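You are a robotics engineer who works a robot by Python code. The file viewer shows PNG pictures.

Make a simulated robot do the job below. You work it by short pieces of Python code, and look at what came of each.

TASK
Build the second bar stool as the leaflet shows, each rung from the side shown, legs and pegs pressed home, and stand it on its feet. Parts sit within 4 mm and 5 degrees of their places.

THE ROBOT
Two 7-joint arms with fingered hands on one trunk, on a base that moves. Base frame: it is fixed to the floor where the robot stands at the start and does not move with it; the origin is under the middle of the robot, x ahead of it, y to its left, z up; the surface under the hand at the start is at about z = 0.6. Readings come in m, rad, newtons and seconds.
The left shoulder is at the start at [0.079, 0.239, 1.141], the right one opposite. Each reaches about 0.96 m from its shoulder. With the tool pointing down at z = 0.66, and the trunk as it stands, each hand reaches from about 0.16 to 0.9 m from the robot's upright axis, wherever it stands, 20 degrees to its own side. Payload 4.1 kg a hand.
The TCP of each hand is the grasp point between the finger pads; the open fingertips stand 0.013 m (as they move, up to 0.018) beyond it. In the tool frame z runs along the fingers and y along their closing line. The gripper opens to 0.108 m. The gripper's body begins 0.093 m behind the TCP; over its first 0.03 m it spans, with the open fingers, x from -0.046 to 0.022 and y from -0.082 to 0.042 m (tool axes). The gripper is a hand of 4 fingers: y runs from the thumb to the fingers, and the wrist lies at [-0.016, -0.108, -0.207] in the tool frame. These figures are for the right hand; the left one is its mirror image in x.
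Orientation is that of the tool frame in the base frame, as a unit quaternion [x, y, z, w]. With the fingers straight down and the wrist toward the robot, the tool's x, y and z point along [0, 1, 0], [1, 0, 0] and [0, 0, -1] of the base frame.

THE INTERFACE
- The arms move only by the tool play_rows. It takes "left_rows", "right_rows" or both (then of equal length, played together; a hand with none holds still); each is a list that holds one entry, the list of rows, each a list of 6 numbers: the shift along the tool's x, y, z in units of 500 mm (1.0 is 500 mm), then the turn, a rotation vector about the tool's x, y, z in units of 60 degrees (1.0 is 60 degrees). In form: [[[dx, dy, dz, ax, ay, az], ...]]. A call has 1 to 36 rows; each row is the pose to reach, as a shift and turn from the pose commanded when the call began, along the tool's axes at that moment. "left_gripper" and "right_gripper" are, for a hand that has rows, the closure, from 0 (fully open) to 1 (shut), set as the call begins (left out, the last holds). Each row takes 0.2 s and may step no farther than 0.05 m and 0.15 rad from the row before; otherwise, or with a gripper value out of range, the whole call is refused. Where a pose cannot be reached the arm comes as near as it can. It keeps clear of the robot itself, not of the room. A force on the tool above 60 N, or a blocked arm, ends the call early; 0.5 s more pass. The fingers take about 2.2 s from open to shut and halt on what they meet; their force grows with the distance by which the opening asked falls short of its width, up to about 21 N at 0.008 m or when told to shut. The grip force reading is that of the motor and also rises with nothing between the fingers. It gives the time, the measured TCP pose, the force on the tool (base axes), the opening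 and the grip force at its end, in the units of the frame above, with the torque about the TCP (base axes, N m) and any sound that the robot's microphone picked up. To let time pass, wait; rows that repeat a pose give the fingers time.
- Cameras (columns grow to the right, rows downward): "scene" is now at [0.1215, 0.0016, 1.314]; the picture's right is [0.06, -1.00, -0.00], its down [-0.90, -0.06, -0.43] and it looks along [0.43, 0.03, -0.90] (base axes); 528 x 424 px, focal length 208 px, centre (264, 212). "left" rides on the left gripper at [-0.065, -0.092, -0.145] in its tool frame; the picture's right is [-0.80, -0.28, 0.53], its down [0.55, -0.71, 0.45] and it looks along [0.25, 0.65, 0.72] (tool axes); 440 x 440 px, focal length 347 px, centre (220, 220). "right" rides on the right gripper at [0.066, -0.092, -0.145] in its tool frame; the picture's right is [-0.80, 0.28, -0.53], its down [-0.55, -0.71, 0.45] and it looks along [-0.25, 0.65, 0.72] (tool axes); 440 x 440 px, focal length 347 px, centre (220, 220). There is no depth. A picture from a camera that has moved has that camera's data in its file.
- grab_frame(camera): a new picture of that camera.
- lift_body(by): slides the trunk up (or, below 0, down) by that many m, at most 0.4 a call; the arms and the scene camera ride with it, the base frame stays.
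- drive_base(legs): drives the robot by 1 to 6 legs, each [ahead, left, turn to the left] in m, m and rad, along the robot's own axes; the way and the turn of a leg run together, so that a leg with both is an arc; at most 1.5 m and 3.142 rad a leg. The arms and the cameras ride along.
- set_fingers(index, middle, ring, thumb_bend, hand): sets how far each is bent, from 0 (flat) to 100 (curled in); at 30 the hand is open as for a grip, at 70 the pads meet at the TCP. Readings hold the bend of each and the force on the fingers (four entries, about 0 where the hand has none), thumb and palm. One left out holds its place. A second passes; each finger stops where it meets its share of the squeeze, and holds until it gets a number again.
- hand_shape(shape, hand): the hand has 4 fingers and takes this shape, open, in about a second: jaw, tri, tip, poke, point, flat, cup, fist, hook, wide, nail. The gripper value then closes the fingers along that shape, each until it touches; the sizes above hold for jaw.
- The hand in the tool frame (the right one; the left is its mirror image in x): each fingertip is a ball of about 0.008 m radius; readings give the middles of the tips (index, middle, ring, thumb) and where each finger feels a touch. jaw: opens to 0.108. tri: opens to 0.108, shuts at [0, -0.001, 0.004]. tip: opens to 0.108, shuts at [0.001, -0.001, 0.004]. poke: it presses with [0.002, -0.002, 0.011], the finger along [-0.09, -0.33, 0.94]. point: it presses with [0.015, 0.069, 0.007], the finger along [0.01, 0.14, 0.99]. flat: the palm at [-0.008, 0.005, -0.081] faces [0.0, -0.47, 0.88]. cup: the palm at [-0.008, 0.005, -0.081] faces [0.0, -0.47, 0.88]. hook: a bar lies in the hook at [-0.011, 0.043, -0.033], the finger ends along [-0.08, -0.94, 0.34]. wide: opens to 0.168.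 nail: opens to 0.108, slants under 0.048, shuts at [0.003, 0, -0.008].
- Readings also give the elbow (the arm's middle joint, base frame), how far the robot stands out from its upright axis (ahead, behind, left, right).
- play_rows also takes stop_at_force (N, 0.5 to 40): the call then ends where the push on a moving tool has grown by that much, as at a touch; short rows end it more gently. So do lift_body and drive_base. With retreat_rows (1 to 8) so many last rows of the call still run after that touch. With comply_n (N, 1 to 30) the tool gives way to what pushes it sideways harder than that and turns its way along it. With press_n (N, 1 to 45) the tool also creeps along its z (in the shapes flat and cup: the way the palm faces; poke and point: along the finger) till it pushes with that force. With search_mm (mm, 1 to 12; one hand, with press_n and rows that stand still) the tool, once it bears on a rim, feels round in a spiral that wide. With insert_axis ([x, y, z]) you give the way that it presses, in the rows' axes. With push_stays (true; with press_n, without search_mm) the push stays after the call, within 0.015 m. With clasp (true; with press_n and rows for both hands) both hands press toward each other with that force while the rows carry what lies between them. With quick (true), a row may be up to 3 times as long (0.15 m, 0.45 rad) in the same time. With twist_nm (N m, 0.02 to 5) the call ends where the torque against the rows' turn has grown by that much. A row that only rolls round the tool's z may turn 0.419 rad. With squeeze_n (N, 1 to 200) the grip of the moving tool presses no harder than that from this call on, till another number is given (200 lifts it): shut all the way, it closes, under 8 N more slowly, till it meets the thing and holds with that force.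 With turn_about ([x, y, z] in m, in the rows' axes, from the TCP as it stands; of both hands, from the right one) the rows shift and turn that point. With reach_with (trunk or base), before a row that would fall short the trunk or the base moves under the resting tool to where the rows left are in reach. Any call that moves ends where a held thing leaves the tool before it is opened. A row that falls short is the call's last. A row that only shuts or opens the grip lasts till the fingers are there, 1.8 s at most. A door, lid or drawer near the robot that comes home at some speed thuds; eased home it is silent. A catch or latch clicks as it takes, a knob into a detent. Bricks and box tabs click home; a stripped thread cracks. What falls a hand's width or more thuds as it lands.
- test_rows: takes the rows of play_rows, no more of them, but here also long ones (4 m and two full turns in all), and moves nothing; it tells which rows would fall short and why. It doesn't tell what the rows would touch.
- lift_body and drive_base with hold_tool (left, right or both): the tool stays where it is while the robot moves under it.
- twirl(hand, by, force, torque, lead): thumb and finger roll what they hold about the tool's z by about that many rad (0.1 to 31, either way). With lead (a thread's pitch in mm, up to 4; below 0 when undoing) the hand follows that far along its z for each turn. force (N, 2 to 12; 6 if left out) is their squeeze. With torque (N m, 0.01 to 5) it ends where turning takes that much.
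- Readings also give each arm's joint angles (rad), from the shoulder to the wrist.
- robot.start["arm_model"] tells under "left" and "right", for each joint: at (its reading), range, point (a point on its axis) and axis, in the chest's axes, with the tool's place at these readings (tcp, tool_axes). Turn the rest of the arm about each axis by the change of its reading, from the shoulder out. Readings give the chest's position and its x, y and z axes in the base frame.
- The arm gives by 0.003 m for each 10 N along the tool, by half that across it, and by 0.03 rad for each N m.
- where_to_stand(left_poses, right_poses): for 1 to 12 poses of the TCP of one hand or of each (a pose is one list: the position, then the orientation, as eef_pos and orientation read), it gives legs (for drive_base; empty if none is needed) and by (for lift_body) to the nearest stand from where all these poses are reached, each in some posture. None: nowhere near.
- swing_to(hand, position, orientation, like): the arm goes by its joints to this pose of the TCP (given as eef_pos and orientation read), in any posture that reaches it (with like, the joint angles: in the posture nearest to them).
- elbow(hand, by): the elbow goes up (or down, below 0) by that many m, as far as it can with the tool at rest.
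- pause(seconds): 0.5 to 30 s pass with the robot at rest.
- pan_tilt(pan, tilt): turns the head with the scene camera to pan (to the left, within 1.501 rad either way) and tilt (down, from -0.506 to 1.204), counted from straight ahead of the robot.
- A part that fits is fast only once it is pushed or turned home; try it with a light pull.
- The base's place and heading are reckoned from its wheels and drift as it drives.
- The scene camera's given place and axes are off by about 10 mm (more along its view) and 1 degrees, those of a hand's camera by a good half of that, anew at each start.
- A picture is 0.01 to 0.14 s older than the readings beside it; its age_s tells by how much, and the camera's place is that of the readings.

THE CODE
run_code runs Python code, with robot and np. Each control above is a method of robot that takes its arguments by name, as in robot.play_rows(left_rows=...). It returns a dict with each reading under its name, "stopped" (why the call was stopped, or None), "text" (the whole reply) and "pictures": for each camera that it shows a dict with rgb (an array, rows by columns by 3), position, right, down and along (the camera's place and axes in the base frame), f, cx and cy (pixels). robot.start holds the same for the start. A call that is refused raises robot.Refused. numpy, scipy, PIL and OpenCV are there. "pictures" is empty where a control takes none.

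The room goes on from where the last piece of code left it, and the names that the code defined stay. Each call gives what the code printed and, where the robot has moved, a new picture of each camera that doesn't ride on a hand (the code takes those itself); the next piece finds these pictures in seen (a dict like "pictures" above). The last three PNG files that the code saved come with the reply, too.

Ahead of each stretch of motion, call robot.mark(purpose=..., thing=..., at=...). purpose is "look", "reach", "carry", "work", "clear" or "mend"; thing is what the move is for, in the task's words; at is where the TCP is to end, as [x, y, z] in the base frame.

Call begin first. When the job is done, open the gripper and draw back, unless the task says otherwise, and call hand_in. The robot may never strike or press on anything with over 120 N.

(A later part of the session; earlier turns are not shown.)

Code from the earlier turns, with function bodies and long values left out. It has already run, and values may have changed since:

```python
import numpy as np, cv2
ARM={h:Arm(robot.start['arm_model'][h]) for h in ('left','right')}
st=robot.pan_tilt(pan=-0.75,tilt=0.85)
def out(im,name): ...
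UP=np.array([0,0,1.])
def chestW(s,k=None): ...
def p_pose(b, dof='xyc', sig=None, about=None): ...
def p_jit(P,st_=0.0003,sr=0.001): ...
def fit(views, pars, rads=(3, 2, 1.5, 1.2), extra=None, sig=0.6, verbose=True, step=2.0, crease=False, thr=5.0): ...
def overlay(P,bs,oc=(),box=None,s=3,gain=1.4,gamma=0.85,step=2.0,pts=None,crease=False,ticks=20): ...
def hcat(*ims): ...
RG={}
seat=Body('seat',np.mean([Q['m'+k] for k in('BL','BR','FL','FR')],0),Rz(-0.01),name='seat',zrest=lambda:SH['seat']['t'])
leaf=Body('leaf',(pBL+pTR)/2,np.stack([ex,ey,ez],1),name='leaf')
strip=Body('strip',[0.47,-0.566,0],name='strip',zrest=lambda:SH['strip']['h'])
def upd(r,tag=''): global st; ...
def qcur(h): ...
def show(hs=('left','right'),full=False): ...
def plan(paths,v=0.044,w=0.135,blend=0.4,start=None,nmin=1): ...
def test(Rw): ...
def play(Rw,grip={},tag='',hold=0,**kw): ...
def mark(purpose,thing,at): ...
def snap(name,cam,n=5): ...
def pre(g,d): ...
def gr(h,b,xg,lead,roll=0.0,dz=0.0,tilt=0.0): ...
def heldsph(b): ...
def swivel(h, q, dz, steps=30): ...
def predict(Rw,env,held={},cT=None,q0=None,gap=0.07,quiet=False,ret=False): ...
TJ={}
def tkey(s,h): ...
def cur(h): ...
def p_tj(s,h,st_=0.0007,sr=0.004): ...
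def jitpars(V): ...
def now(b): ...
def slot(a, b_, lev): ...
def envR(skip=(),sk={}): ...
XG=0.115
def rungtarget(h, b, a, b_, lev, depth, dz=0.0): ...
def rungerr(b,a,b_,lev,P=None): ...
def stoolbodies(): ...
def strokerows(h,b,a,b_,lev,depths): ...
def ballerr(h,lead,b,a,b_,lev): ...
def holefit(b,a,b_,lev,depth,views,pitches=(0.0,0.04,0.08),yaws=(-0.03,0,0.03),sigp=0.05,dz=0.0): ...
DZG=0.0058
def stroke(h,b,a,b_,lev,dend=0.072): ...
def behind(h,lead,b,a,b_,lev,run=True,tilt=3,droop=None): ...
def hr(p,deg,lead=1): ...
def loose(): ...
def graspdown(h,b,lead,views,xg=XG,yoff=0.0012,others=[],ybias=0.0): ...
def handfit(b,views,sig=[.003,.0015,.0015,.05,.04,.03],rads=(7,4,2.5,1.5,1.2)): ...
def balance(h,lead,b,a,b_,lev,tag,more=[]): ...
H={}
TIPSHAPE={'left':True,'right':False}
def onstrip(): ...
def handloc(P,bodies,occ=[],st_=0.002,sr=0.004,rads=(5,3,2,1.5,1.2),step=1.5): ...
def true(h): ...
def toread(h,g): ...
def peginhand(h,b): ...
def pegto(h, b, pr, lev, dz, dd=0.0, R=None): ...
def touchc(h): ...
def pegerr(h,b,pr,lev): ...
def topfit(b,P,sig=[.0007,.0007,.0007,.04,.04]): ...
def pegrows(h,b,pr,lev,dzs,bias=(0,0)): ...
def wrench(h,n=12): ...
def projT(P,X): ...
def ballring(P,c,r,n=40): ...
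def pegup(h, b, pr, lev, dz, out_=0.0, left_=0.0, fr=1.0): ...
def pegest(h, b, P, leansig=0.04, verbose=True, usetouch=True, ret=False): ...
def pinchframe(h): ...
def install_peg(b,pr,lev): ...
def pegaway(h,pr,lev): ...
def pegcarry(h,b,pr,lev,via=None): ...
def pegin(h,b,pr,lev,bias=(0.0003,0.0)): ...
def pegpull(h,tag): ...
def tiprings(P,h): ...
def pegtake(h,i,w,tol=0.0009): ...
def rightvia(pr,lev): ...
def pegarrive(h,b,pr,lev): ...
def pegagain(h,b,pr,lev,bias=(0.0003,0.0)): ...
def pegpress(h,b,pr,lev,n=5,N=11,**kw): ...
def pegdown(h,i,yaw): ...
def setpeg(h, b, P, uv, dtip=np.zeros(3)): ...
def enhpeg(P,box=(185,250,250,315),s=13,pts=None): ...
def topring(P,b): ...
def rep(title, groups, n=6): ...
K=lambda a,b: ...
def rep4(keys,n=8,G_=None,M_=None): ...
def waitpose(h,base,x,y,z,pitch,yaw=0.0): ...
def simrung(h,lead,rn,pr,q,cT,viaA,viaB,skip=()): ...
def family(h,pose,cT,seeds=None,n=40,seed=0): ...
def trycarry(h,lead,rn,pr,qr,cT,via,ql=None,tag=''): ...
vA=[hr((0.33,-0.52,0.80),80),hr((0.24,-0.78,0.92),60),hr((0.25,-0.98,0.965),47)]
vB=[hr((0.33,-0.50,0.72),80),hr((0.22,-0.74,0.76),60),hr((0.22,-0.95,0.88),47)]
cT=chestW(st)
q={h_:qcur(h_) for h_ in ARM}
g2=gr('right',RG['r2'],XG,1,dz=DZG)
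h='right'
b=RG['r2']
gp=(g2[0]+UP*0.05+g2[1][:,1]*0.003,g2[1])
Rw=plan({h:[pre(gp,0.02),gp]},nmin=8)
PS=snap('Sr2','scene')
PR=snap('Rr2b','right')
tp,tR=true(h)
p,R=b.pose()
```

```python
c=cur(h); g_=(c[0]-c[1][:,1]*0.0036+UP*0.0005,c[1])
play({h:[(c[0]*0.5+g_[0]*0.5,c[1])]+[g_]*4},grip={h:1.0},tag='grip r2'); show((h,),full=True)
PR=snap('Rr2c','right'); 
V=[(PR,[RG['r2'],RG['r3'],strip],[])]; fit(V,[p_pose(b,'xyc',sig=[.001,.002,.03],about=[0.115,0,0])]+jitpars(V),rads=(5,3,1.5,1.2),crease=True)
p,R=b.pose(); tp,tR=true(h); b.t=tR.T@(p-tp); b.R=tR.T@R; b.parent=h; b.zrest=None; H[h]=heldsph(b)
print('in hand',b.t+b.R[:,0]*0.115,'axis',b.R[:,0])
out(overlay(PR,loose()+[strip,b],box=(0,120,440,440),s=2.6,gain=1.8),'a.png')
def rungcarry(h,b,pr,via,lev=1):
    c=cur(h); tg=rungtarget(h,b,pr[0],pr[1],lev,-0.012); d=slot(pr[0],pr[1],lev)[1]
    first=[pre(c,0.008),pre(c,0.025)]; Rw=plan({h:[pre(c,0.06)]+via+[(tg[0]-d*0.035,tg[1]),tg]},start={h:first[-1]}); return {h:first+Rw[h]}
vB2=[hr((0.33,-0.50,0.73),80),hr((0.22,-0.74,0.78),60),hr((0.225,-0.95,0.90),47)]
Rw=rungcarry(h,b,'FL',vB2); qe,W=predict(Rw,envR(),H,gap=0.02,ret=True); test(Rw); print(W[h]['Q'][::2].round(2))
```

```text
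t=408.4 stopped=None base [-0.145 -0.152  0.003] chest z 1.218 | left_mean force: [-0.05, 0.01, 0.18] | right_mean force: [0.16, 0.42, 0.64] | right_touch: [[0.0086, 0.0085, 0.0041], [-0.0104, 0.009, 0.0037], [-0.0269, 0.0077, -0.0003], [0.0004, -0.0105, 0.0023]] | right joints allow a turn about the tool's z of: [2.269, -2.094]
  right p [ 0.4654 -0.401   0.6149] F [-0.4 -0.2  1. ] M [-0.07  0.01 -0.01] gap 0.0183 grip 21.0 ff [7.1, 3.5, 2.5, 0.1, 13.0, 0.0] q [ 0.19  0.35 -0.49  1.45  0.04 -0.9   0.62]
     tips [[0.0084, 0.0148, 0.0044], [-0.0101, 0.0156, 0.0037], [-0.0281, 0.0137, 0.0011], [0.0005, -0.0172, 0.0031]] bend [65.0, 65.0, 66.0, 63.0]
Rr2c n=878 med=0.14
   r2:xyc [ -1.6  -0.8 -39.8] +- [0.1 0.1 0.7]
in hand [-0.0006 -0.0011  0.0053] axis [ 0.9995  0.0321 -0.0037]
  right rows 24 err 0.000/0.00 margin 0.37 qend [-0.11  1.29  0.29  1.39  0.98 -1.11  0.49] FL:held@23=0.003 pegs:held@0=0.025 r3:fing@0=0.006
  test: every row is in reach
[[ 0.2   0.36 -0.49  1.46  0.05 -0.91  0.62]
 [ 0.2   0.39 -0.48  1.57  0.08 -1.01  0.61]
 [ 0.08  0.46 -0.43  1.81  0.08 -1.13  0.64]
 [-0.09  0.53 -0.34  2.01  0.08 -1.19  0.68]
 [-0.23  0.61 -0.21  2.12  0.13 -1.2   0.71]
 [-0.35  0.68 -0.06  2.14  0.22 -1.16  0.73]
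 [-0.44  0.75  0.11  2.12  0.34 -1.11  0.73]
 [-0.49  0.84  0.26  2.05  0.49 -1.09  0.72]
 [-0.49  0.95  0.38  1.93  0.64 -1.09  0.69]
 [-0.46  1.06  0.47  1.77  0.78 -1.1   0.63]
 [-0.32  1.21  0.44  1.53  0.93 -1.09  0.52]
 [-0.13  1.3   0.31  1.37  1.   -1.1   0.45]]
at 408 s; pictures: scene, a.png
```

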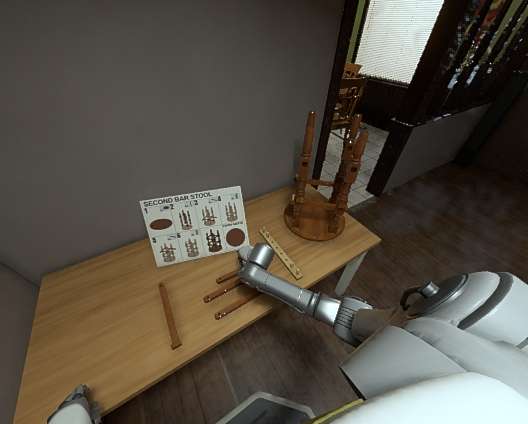

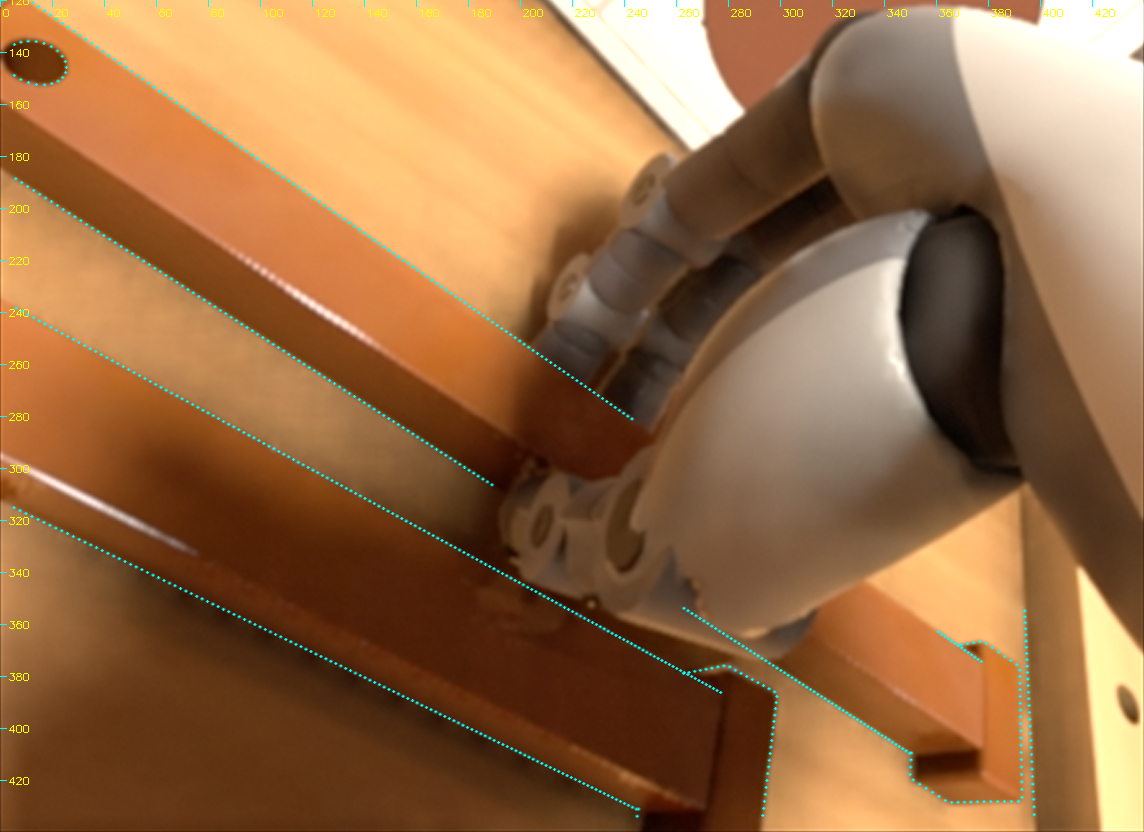

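```python
mark('carry','rung',Rw[h][-1][0]); play(Rw,tag='carry r2'); show((h,),full=True)
PR=snap('Rr2d','right'); PS=snap('Sr2d','scene')
handfit(b,[PR]); rungerr(b,'F','L',1)
out(hcat(overlay(PR,stoolbodies()+[b],s=2.2,crease=True,step=3),overlay(PS,stoolbodies()+[b],box=(290,100,440,250),s=6.45,step=3)),'a.png')
```

```text
t=413.7 stopped=None base [-0.145 -0.152  0.003] chest z 1.219 | right_touch: [[0.0089, 0.0087, 0.0042], [-0.0093, 0.0076, 0.0028], [-0.0268, 0.0064, 0.0003], [-0.0006, -0.0111, 0.003]] | right joints allow a turn about the tool's z of: [1.92, -1.047]
  right p [ 0.3145 -0.9954  0.9661] F [-0.7 -1.2 -0.9] M [-0.01  0.   -0.01] gap 0.0152 grip 20.9 ff [10.1, 5.4, 3.2, 0.0, 18.6, 0.0] q [-0.12  1.28  0.32  1.42  0.96 -1.14  0.5 ]
     tips [[0.0076, 0.014, 0.0039], [-0.0095, 0.014, 0.0029], [-0.0285, 0.0129, 0.0], [0.0005, -0.0172, 0.0031]] bend [66.0, 67.0, 67.0, 63.0]
Rr2d n=482 med=0.31
   r2:xyzabc [ -0.7  -1.   -0.7 -17.3   5.3   3.6] +- [0.2 0.1 0.2 3.2 2.4 1.5]
r2 in hand [-0.0013 -0.0021  0.0047] axis [ 0.9993  0.0356 -0.0096] side [ 0.0357 -0.9992  0.0166]
  r2: depth -10.7  tip left -0.7 up 3.2 mm | yaw -10 pitch(up) 10 roll -17 mrad
at 414 s; pictures: scene, a.png
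```

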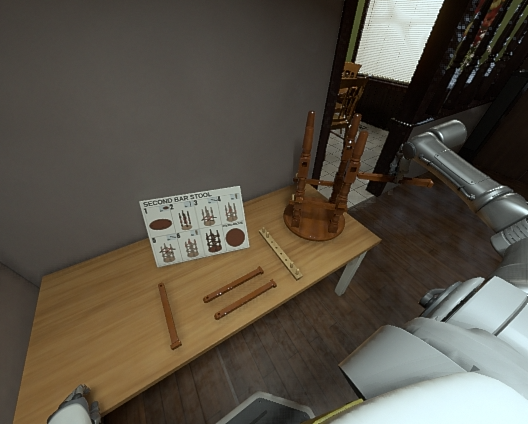

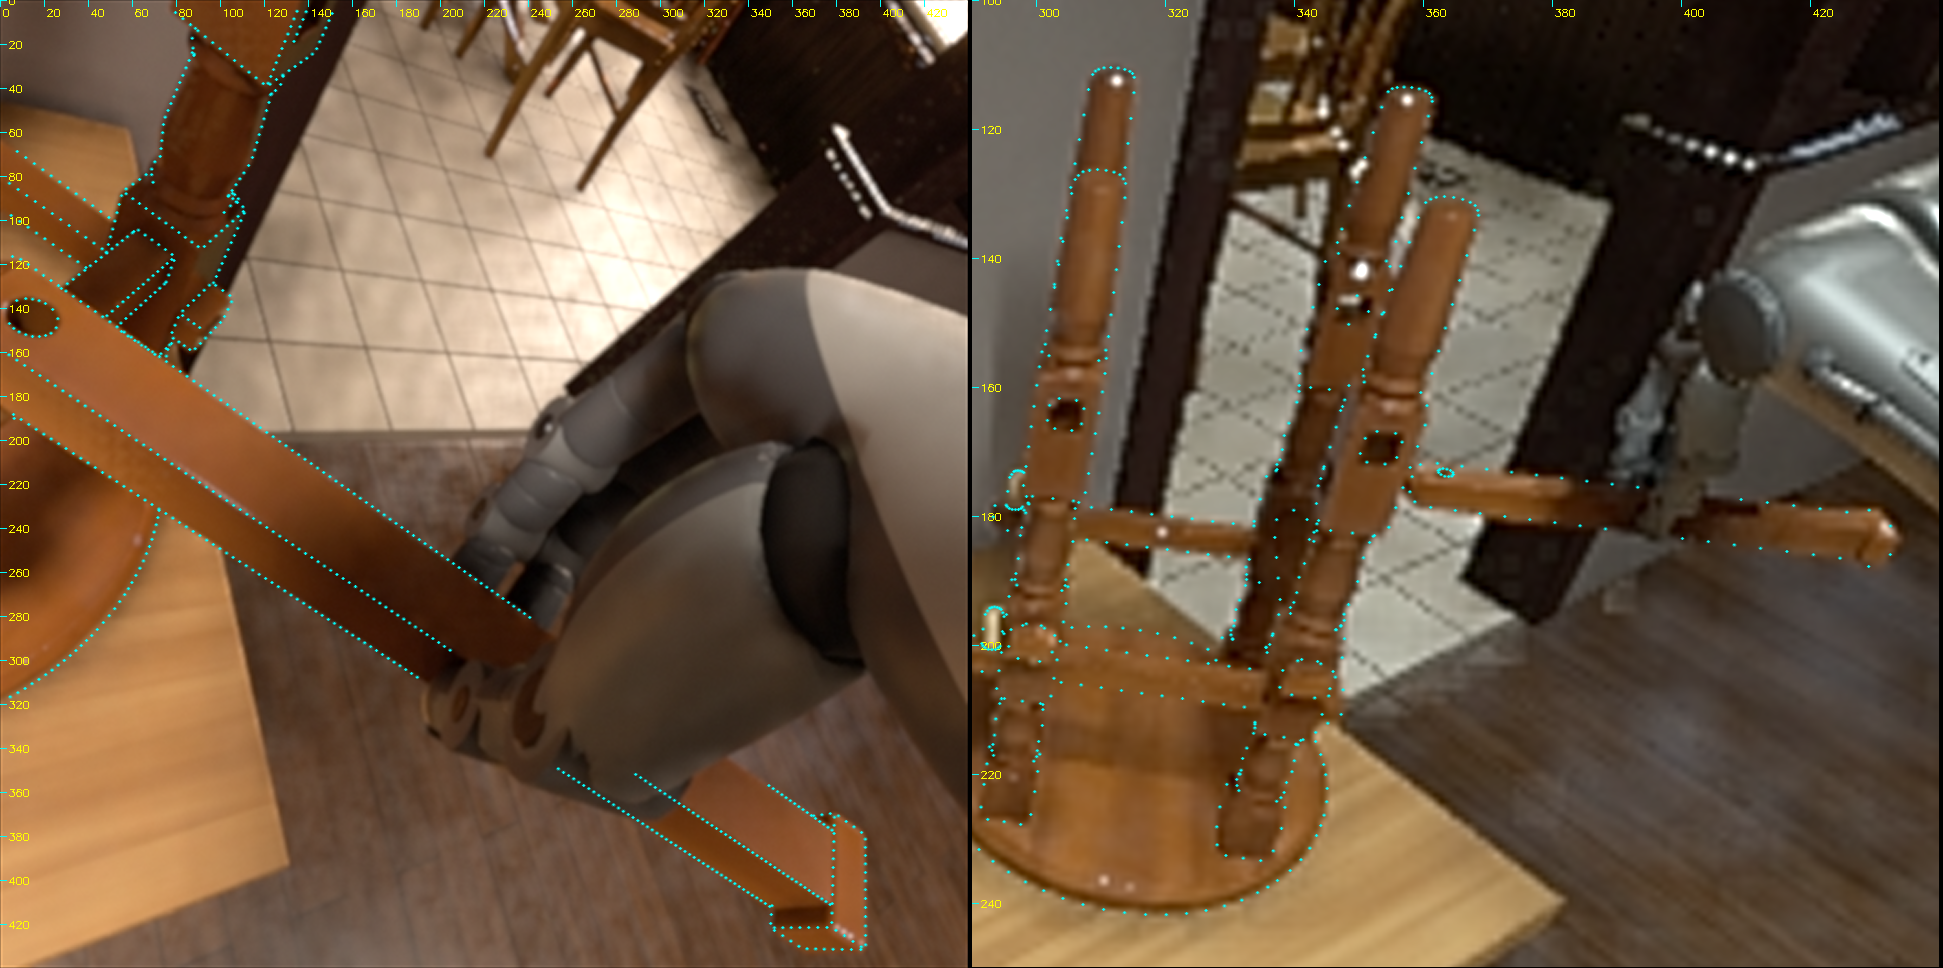

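```python
def rungfit2(b,views,h,seatsig=[.002,.002,.003],tsig=(0.0012,0.004),rads=(4,2.5,1.5,1.2)):
    V=[(P,[b]+stoolbodies(),[leaf]) for P in views]; PSs=[P for P in views if P['cam']=='scene']
    fit(V,[p_pose(b,'xyzabc',sig=[.001,.0007,.0007,.02,.01,.01],about=[0.115,0,0]),p_pose(seat,'xyc',sig=seatsig),p_tj(views[0]['state'],h,*tsig)]+[p_jit(P,0.0004,0.0007) for P in PSs],rads=rads,crease=True)
    print('  tool corr',np.round(np.array(TJ[tkey(views[0]['state'],h)])*1000,1))
seat0=(seat.t.copy(),seat.R.copy())
rungfit2(b,[PR,PS],h); rungerr(b,'F','L',1); print(seat.t-seat0[0])
out(overlay(PR,stoolbodies()+[b],box=(0,0,200,330),s=3.2,crease=True,step=3,gain=2),'a.png')
```

```text
Rr2d n=814 med=0.31 | Sr2d n=756 med=0.22
   r2:xyzabc [ 0.2  0.1  0.2  1.3 -3.1  1.9] +- [0.2 0.1 0.2 3.2 2.1 1.4]
   seat:xyc [-0.1  0.1 -3.6] +- [0.7 0.7 1.5]
  tool corr [-0.2 -0.2 -0.7 -3.4 -3.7 -0.6]
  r2: depth -11.1  tip left -1.5 up 2.7 mm | yaw -7 pitch(up) 3 roll -19 mrad
[-0.0001  0.0001  0.    ]
at 414 s; pictures: a.png
```

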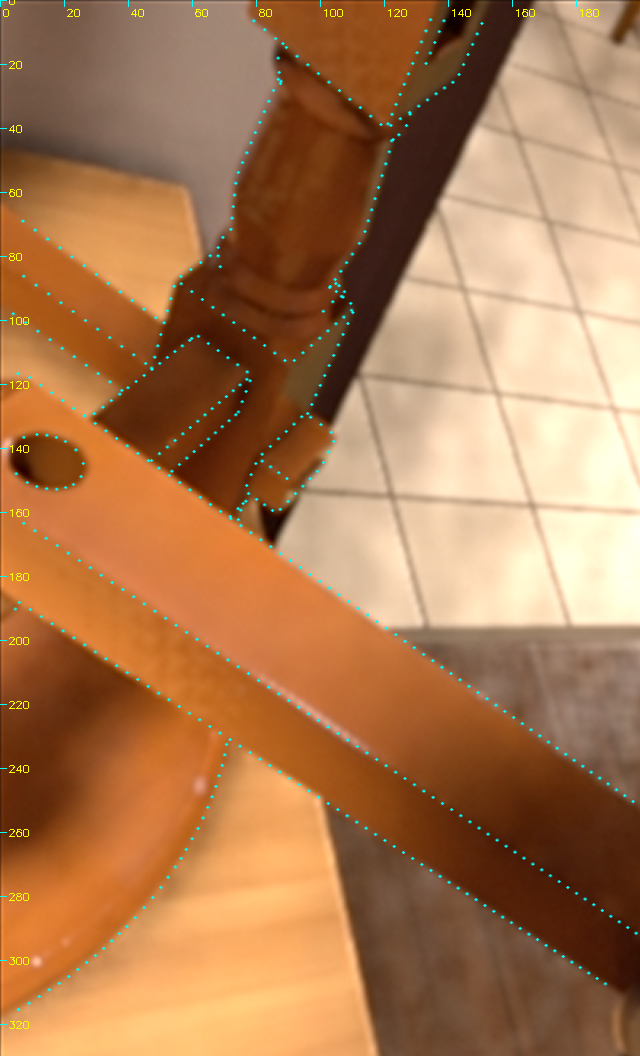

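```python
stroke(h,b,'F','L',1,0.098)
PR=snap('Rr2e','right'); PS=snap('Sr2e','scene')
out(hcat(overlay(PR,stoolbodies()+[b],s=2.2,crease=True,step=3),overlay(PS,stoolbodies()+[b],box=(290,100,440,250),s=6.45,step=3)),'a.png')
```

```text
r2: depth -11.1  tip left -1.5 up 2.7 mm | yaw -7 pitch(up) 3 roll -19 mrad
  right rows 9 err 0.000/0.00 margin 0.76 qend [ 0.09  1.24  0.1   1.51  0.84 -1.24  0.69] FL:palm@8=0.010
t=417.3 stopped=stopped in row 7 (right hand): the force on the tool changed by as much as was asked; the commanded pose now lies on the row's line, as far along as the tool got base [-0.145 -0.152  0.003] chest z 1.219 | right_touch: [[0.0081, 0.0081, 0.0042], [-0.0102, 0.0077, 0.0032], [-0.0266, 0.0071, 0.0003], [-0.0016, -0.0121, 0.0038]] | right joints allow a turn about the tool's z of: [1.92, -1.222] | stopped in row 7 (right hand): the force on the tool changed by as much as was asked; the commanded pose now lies on the row's line, as far along as the tool got
  right p [ 0.3543 -0.952   0.9613] F [-2.  -0.3  0.6] M [ 0.01 -0.04  0.06] gap 0.0148 grip 20.8 ff [10.2, 4.4, 3.9, 0.1, 19.1, 0.1] q [-0.01  1.26  0.21  1.48  0.9  -1.2   0.6 ]
  r2: depth 48.0  tip left 0.5 up -2.8 mm | yaw 4 pitch(up) 2 roll 2 mrad
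at 417 s; pictures: scene, a.png
```

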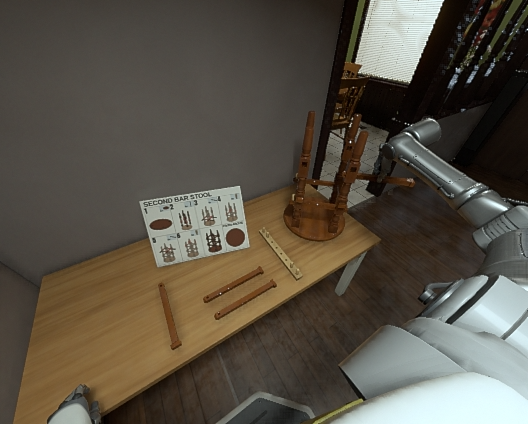

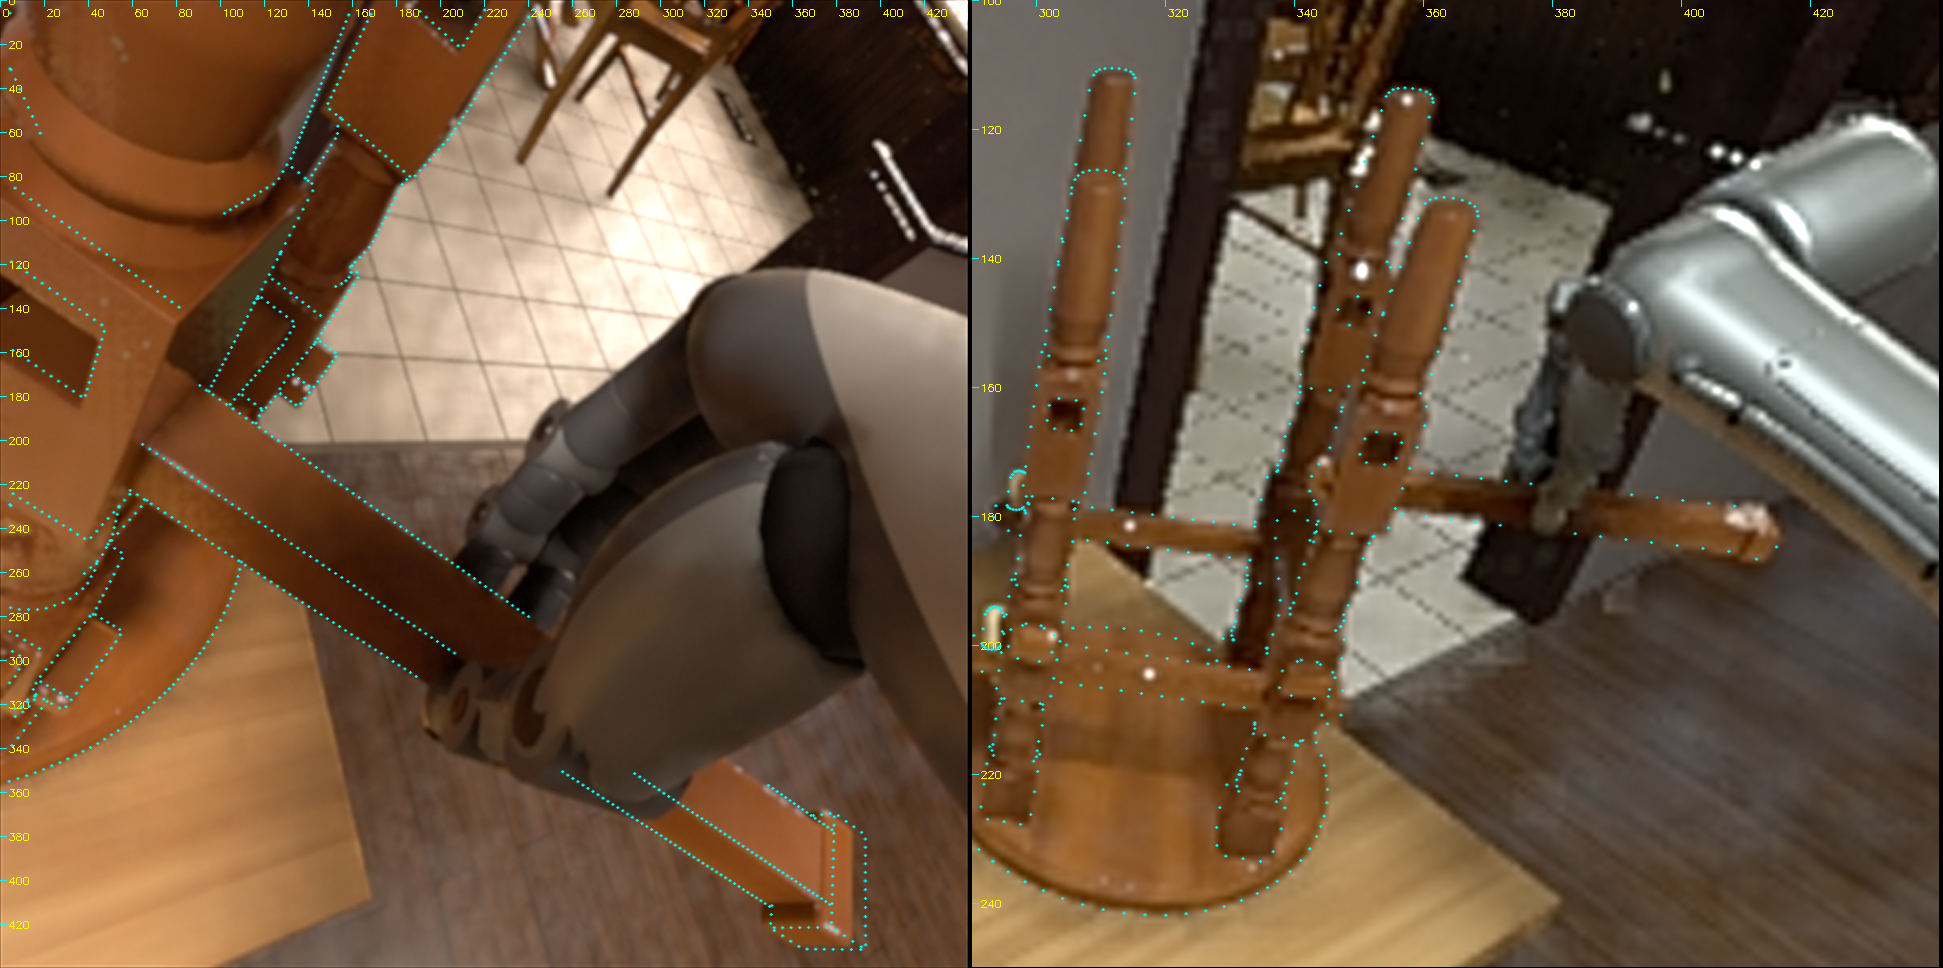

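```python
sv_=(b.t.copy(),b.R.copy())
handfit(b,[PR]); rungerr(b,'F','L',1)
rungfit2(b,[PR,PS],h,rads=(5,3,2,1.5,1.2)); rungerr(b,'F','L',1); print(seat.t-seat0[0], b.t+b.R[:,0]*0.115,b.R[:,0])
e,d=slot('F','L',1); p,R=now(b); x=(e-p)@d/(R[:,0]@d); 
for xx in (x,x+0.0395): r_=p+R[:,0]*xx-e; print('  in the hole: left %.1f up %.1f'%(r_@np.cross(UP,d)*1000,r_[2]*1000))
out(hcat(overlay(PR,stoolbodies()+[b],s=2.2,crease=True,step=3),overlay(PR,stoolbodies()+[b],box=(0,80,190,270),s=5.1,crease=True,step=3)),'a.png')
```

```text
Rr2e n=389 med=0.32
   r2:xyzabc [  4.2  -0.5  -0.5 -22.2  10.   -2.5] +- [0.5 0.2 0.3 3.6 3.8 2.3]
r2 in hand [ 0.0032 -0.0025  0.0044] axis [ 0.9992  0.0347 -0.0173] side [ 0.0353 -0.9987  0.0373]
  r2: depth 52.2  tip left 1.5 up -0.9 mm | yaw 6 pitch(up) 13 roll -19 mrad
Rr2e n=956 med=0.34 | Sr2e n=746 med=0.22
   r2:xyzabc [-0.4 -0.   0.  -0.4  2.4 -1.2] +- [0.5 0.2 0.3 3.5 3.1 1.9]
   seat:xyc [-0.6  0.3 -0.5] +- [0.7 0.7 1.4]
  tool corr [ 0.3  0.9 -0.5  0.5 -0.2  6.8]
  r2: depth 52.4  tip left -0.8 up -0.1 mm | yaw 1 pitch(up) 15 roll -19 mrad
[-0.0007  0.0004  0.    ] [ 0.0028 -0.0025  0.0044] [ 0.9992  0.0335 -0.0197]
  in the hole: left -0.9 up -0.9
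  in the hole: left -0.8 up -0.3
at 417 s; pictures: a.png
```

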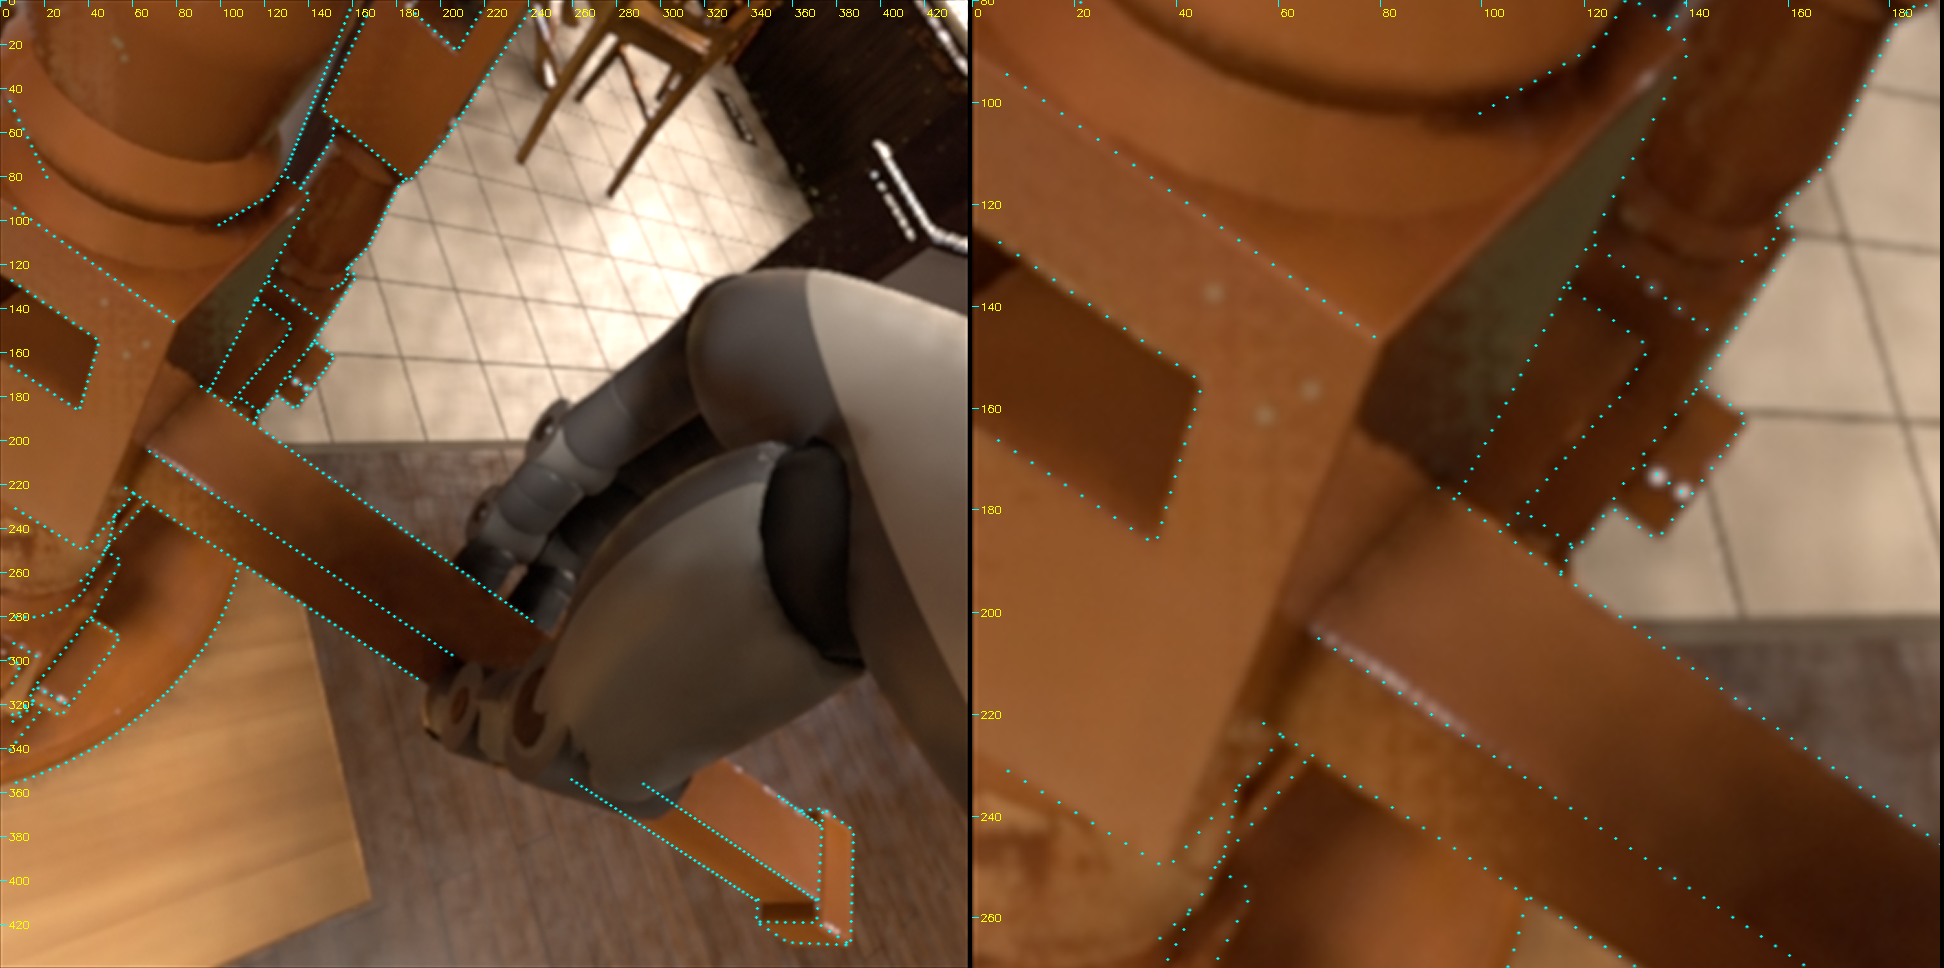

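```python
rw=strokerows(h,b,'F','L',1,[0.052,0.058,0.068,0.083,0.098]); c=cur(h); print([(g_[0]-c[0]).round(4) for g_ in rw])
predict({h:rw},envR(),{},gap=0.02)
mark('work','rung through the first leg',rw[-1][0]); play({h:rw},tag='stroke r2',stop_at_force=6); show((h,)); rungerr(b,'F','L',1)
PR=snap('Rr2f','right'); PS=snap('Sr2f','scene'); handfit(b,[PR]); rungerr(b,'F','L',1)
out(hcat(overlay(PR,stoolbodies()+[b],s=2.2,crease=True,step=3),overlay(PS,stoolbodies()+[b],box=(290,100,440,250),s=6.45,step=3)),'a.png')
```

```text
[array([-0.0009,  0.0003,  0.0021]), array([0.0032, 0.0047, 0.0021]), array([0.01  , 0.012 , 0.0021]), array([0.0203, 0.023 , 0.0021]), array([0.0305, 0.0339, 0.0021])]
  right rows 5 err 0.000/0.00 margin 0.75 qend [ 0.1   1.25  0.09  1.5   0.85 -1.26  0.67] FL:palm@4=0.013
t=419.8 stopped=None base [-0.145 -0.152  0.003] chest z 1.219 | right_touch: [[0.0086, 0.0077, 0.0035], [-0.0098, 0.0088, 0.003], [-0.0277, 0.0067, 0.0003], [-0.0013, -0.0118, 0.0034]] | right joints allow a turn about the tool's z of: [1.92, -1.396]
  right p [ 0.3873 -0.9182  0.9631] F [-2.2  0.2 -0.8] M [-0.02 -0.    0.09] gap 0.0149 grip 21.1 ff [8.9, 4.1, 4.0, 0.0, 18.9, 0.0] q [ 0.1   1.25  0.1   1.51  0.86 -1.26  0.67]
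  r2: depth 99.2  tip left 0.5 up -1.2 mm | yaw 11 pitch(up) -2 roll 0 mrad
Rr2f n=346 med=0.32
   r2:xyzabc [ -4.1   0.1   1.    5.1  12.1 -17.9] +- [0.2 0.2 0.3 4.3 3.2 2.2]
r2 in hand [-0.0013 -0.0024  0.0055] axis [ 0.9994  0.0157 -0.0316] side [ 0.0167 -0.9993  0.0322]
  r2: depth 95.1  tip left 2.6 up -0.4 mm | yaw 28 pitch(up) 10 roll 6 mrad
at 420 s; pictures: scene, a.png
```

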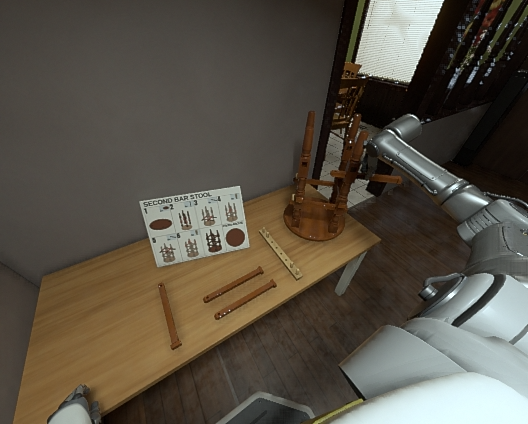

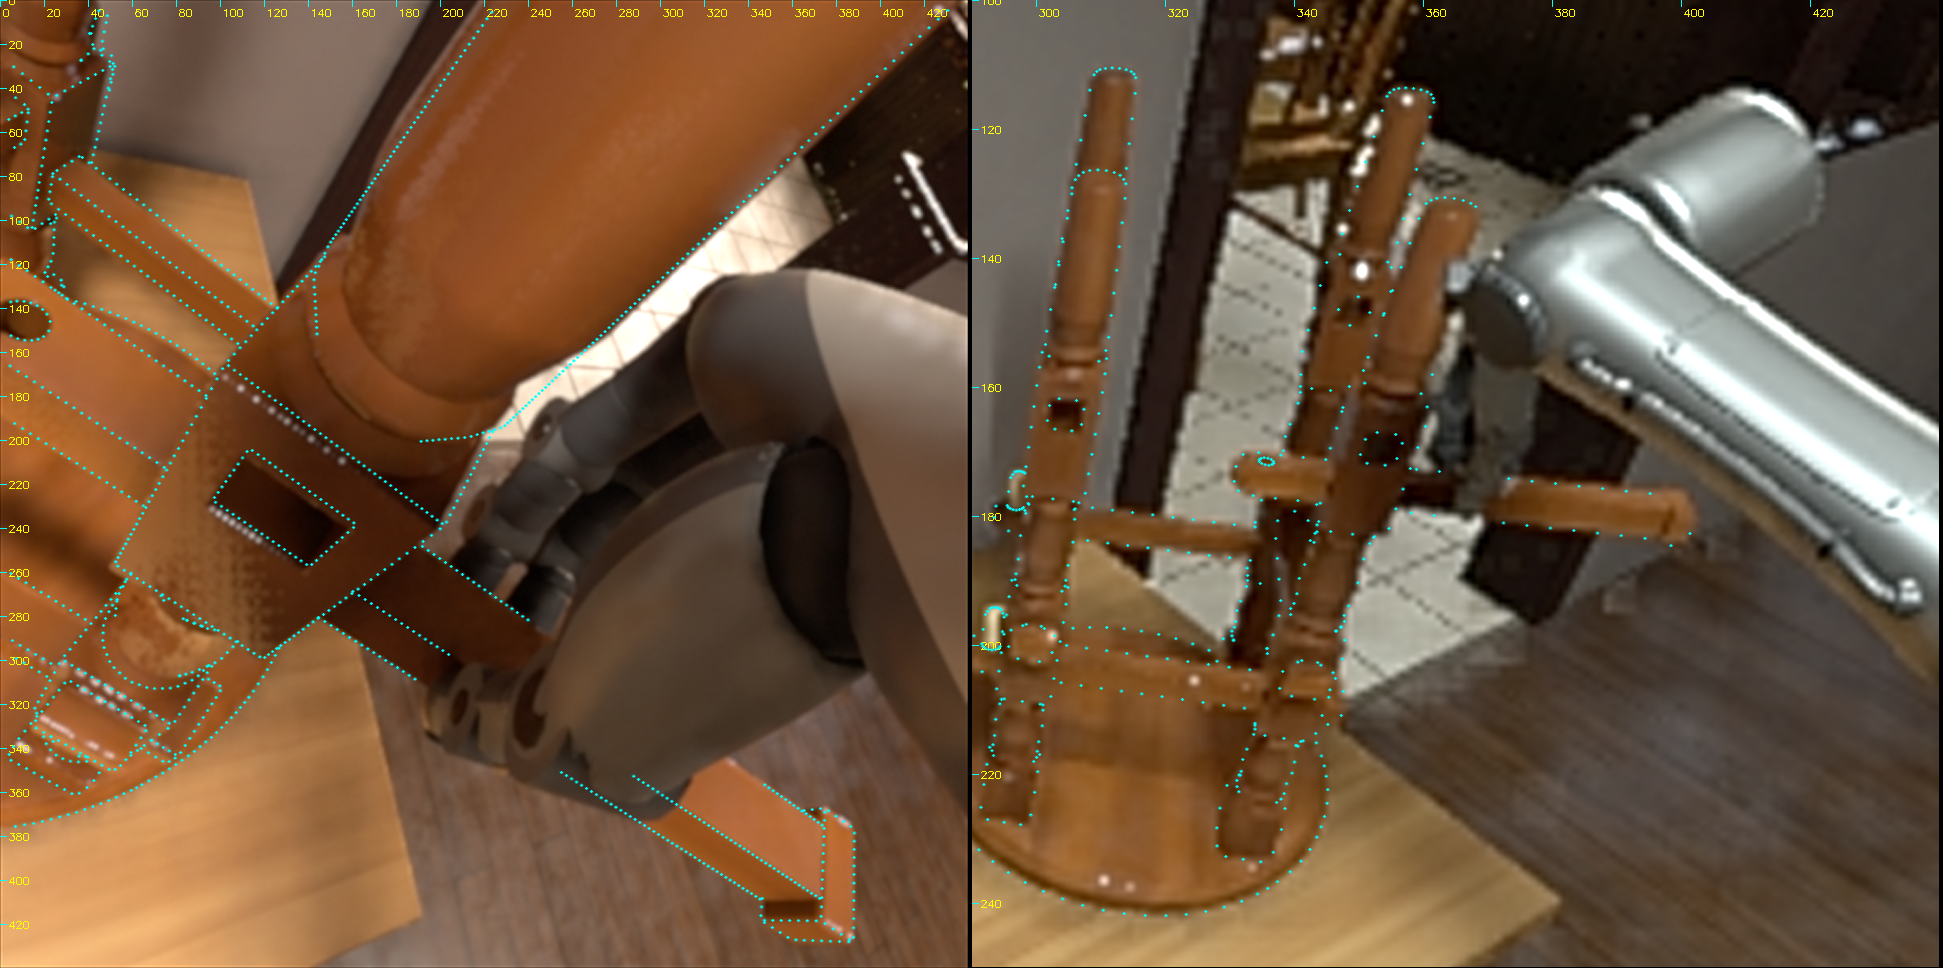

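```python
dep=behind(h,1,b,'F','L',1); H.pop(h,None)
PR=snap('Rr2g','right'); PS=snap('Sr2g','scene')
holefit(b,'F','L',1,dep,[PR,PS]); ballerr(h,1,b,'F','L',1)
out(hcat(overlay(PR,stoolbodies()+[b],s=2.2,crease=True,step=3),overlay(PS,stoolbodies()+[b],box=(290,100,440,250),s=6.45,step=3)),'a.png')
```

```text
r2: depth 95.1  tip left 2.6 up -0.4 mm | yaw 28 pitch(up) 10 roll 6 mrad
  right rows 8 err 0.000/0.00 margin 0.75 qend [-0.28  1.24  0.47  1.43  1.02 -1.1   0.45] FL:palm@0=0.011
  test: every row is in reach
t=423.9 stopped=None base [-0.145 -0.152  0.003] chest z 1.219 | right joints allow a turn about the tool's z of: [2.094, -1.222]
  right p [ 0.261  -1.0074  0.9583] F [ 0.  -0.4  0.1] M [-0.04 -0.01 -0.02] gap 0.0442 grip 0.0 ff [0.0, 0.0, 0.0, 0.0, 0.0, 0.0] q [-0.28  1.23  0.5   1.47  1.   -1.13  0.46]
scores [4.48 4.48 4.48 4.48 4.46 4.45 4.4  2.3  2.04]
Rr2g n=494 med=0.39 | Sr2g n=743 med=0.21
   r2:xbc [-0.6 -5.2 14.7] +- [0.5 3.7 4.5]
   seat:xyc [-0.1  0.2 -0.5] +- [0.5 0.6 1.6]
  r2: depth 95.8  tip left 1.3 up 2.0 mm | yaw 18 pitch(up) 26 roll 1 mrad
  ball from head centre: along -13.0 left 0.3 up -0.1 | head vs axis left -3.4 up -4.9
at 424 s; pictures: scene, a.png
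```

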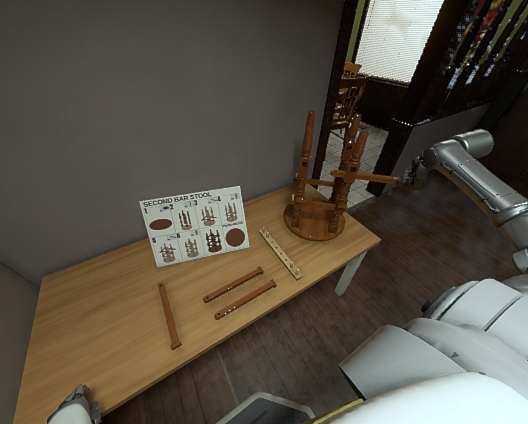

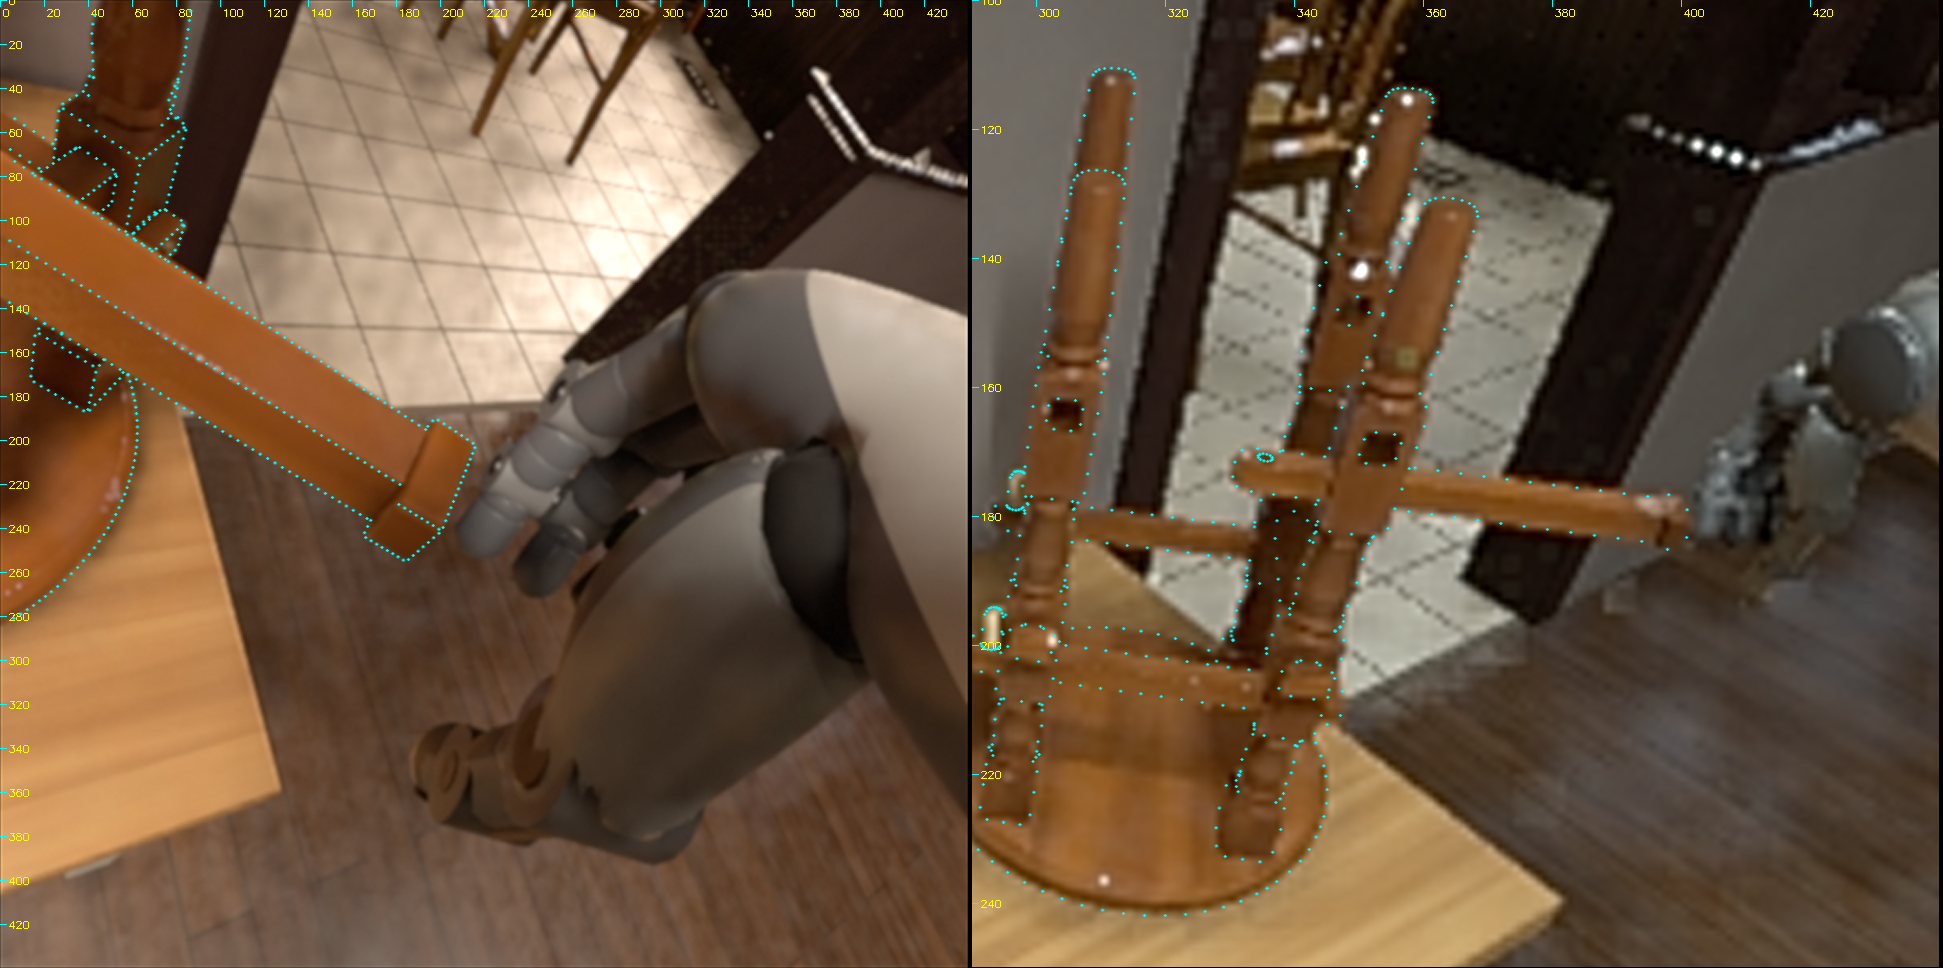

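```python
PR,PS=balance(h,1,b,'F','L',1,'r2h')
out(hcat(overlay(PR,stoolbodies()+[b],s=2.2,crease=True,step=3),overlay(PS,stoolbodies()+[b],box=(290,100,440,250),s=6.45,step=3)),'a.png')
```

```text
right rows 9 err 0.000/0.00 margin 0.88 qend [-0.21  1.14  0.61  1.47  1.22 -1.13  0.48] 
  test: every row is in reach
t=427.7 stopped=None base [-0.145 -0.152  0.003] chest z 1.219 | right joints allow a turn about the tool's z of: [2.094, -1.047]
  right p [ 0.3021 -0.9569  0.9713] F [ 0.6 -0.4  0.1] M [-0.    0.02 -0.02] gap 0.0431 grip 0.1 ff [0.0, 0.1, 0.0, 0.1, 0.1, 0.0] q [-0.22  1.13  0.63  1.48  1.22 -1.13  0.49]
scores [4.09 4.09 4.08]
Rr2h n=1282 med=0.39 | Sr2h n=747 med=0.21
   r2:xbc [-0.4  2.3 13.4] +- [0.2 2.5 2. ]
   seat:xyc [ 0.1  0.2 -0.2] +- [0.5 0.5 1.5]
  r2: depth 156.7  tip left -2.4 up -1.6 mm | yaw -17 pitch(up) -7 roll -0 mrad
  ball from head centre: along -9.6 left -0.5 up 10.5 | head vs axis left 2.1 up 0.1
at 428 s; pictures: scene, a.png
```

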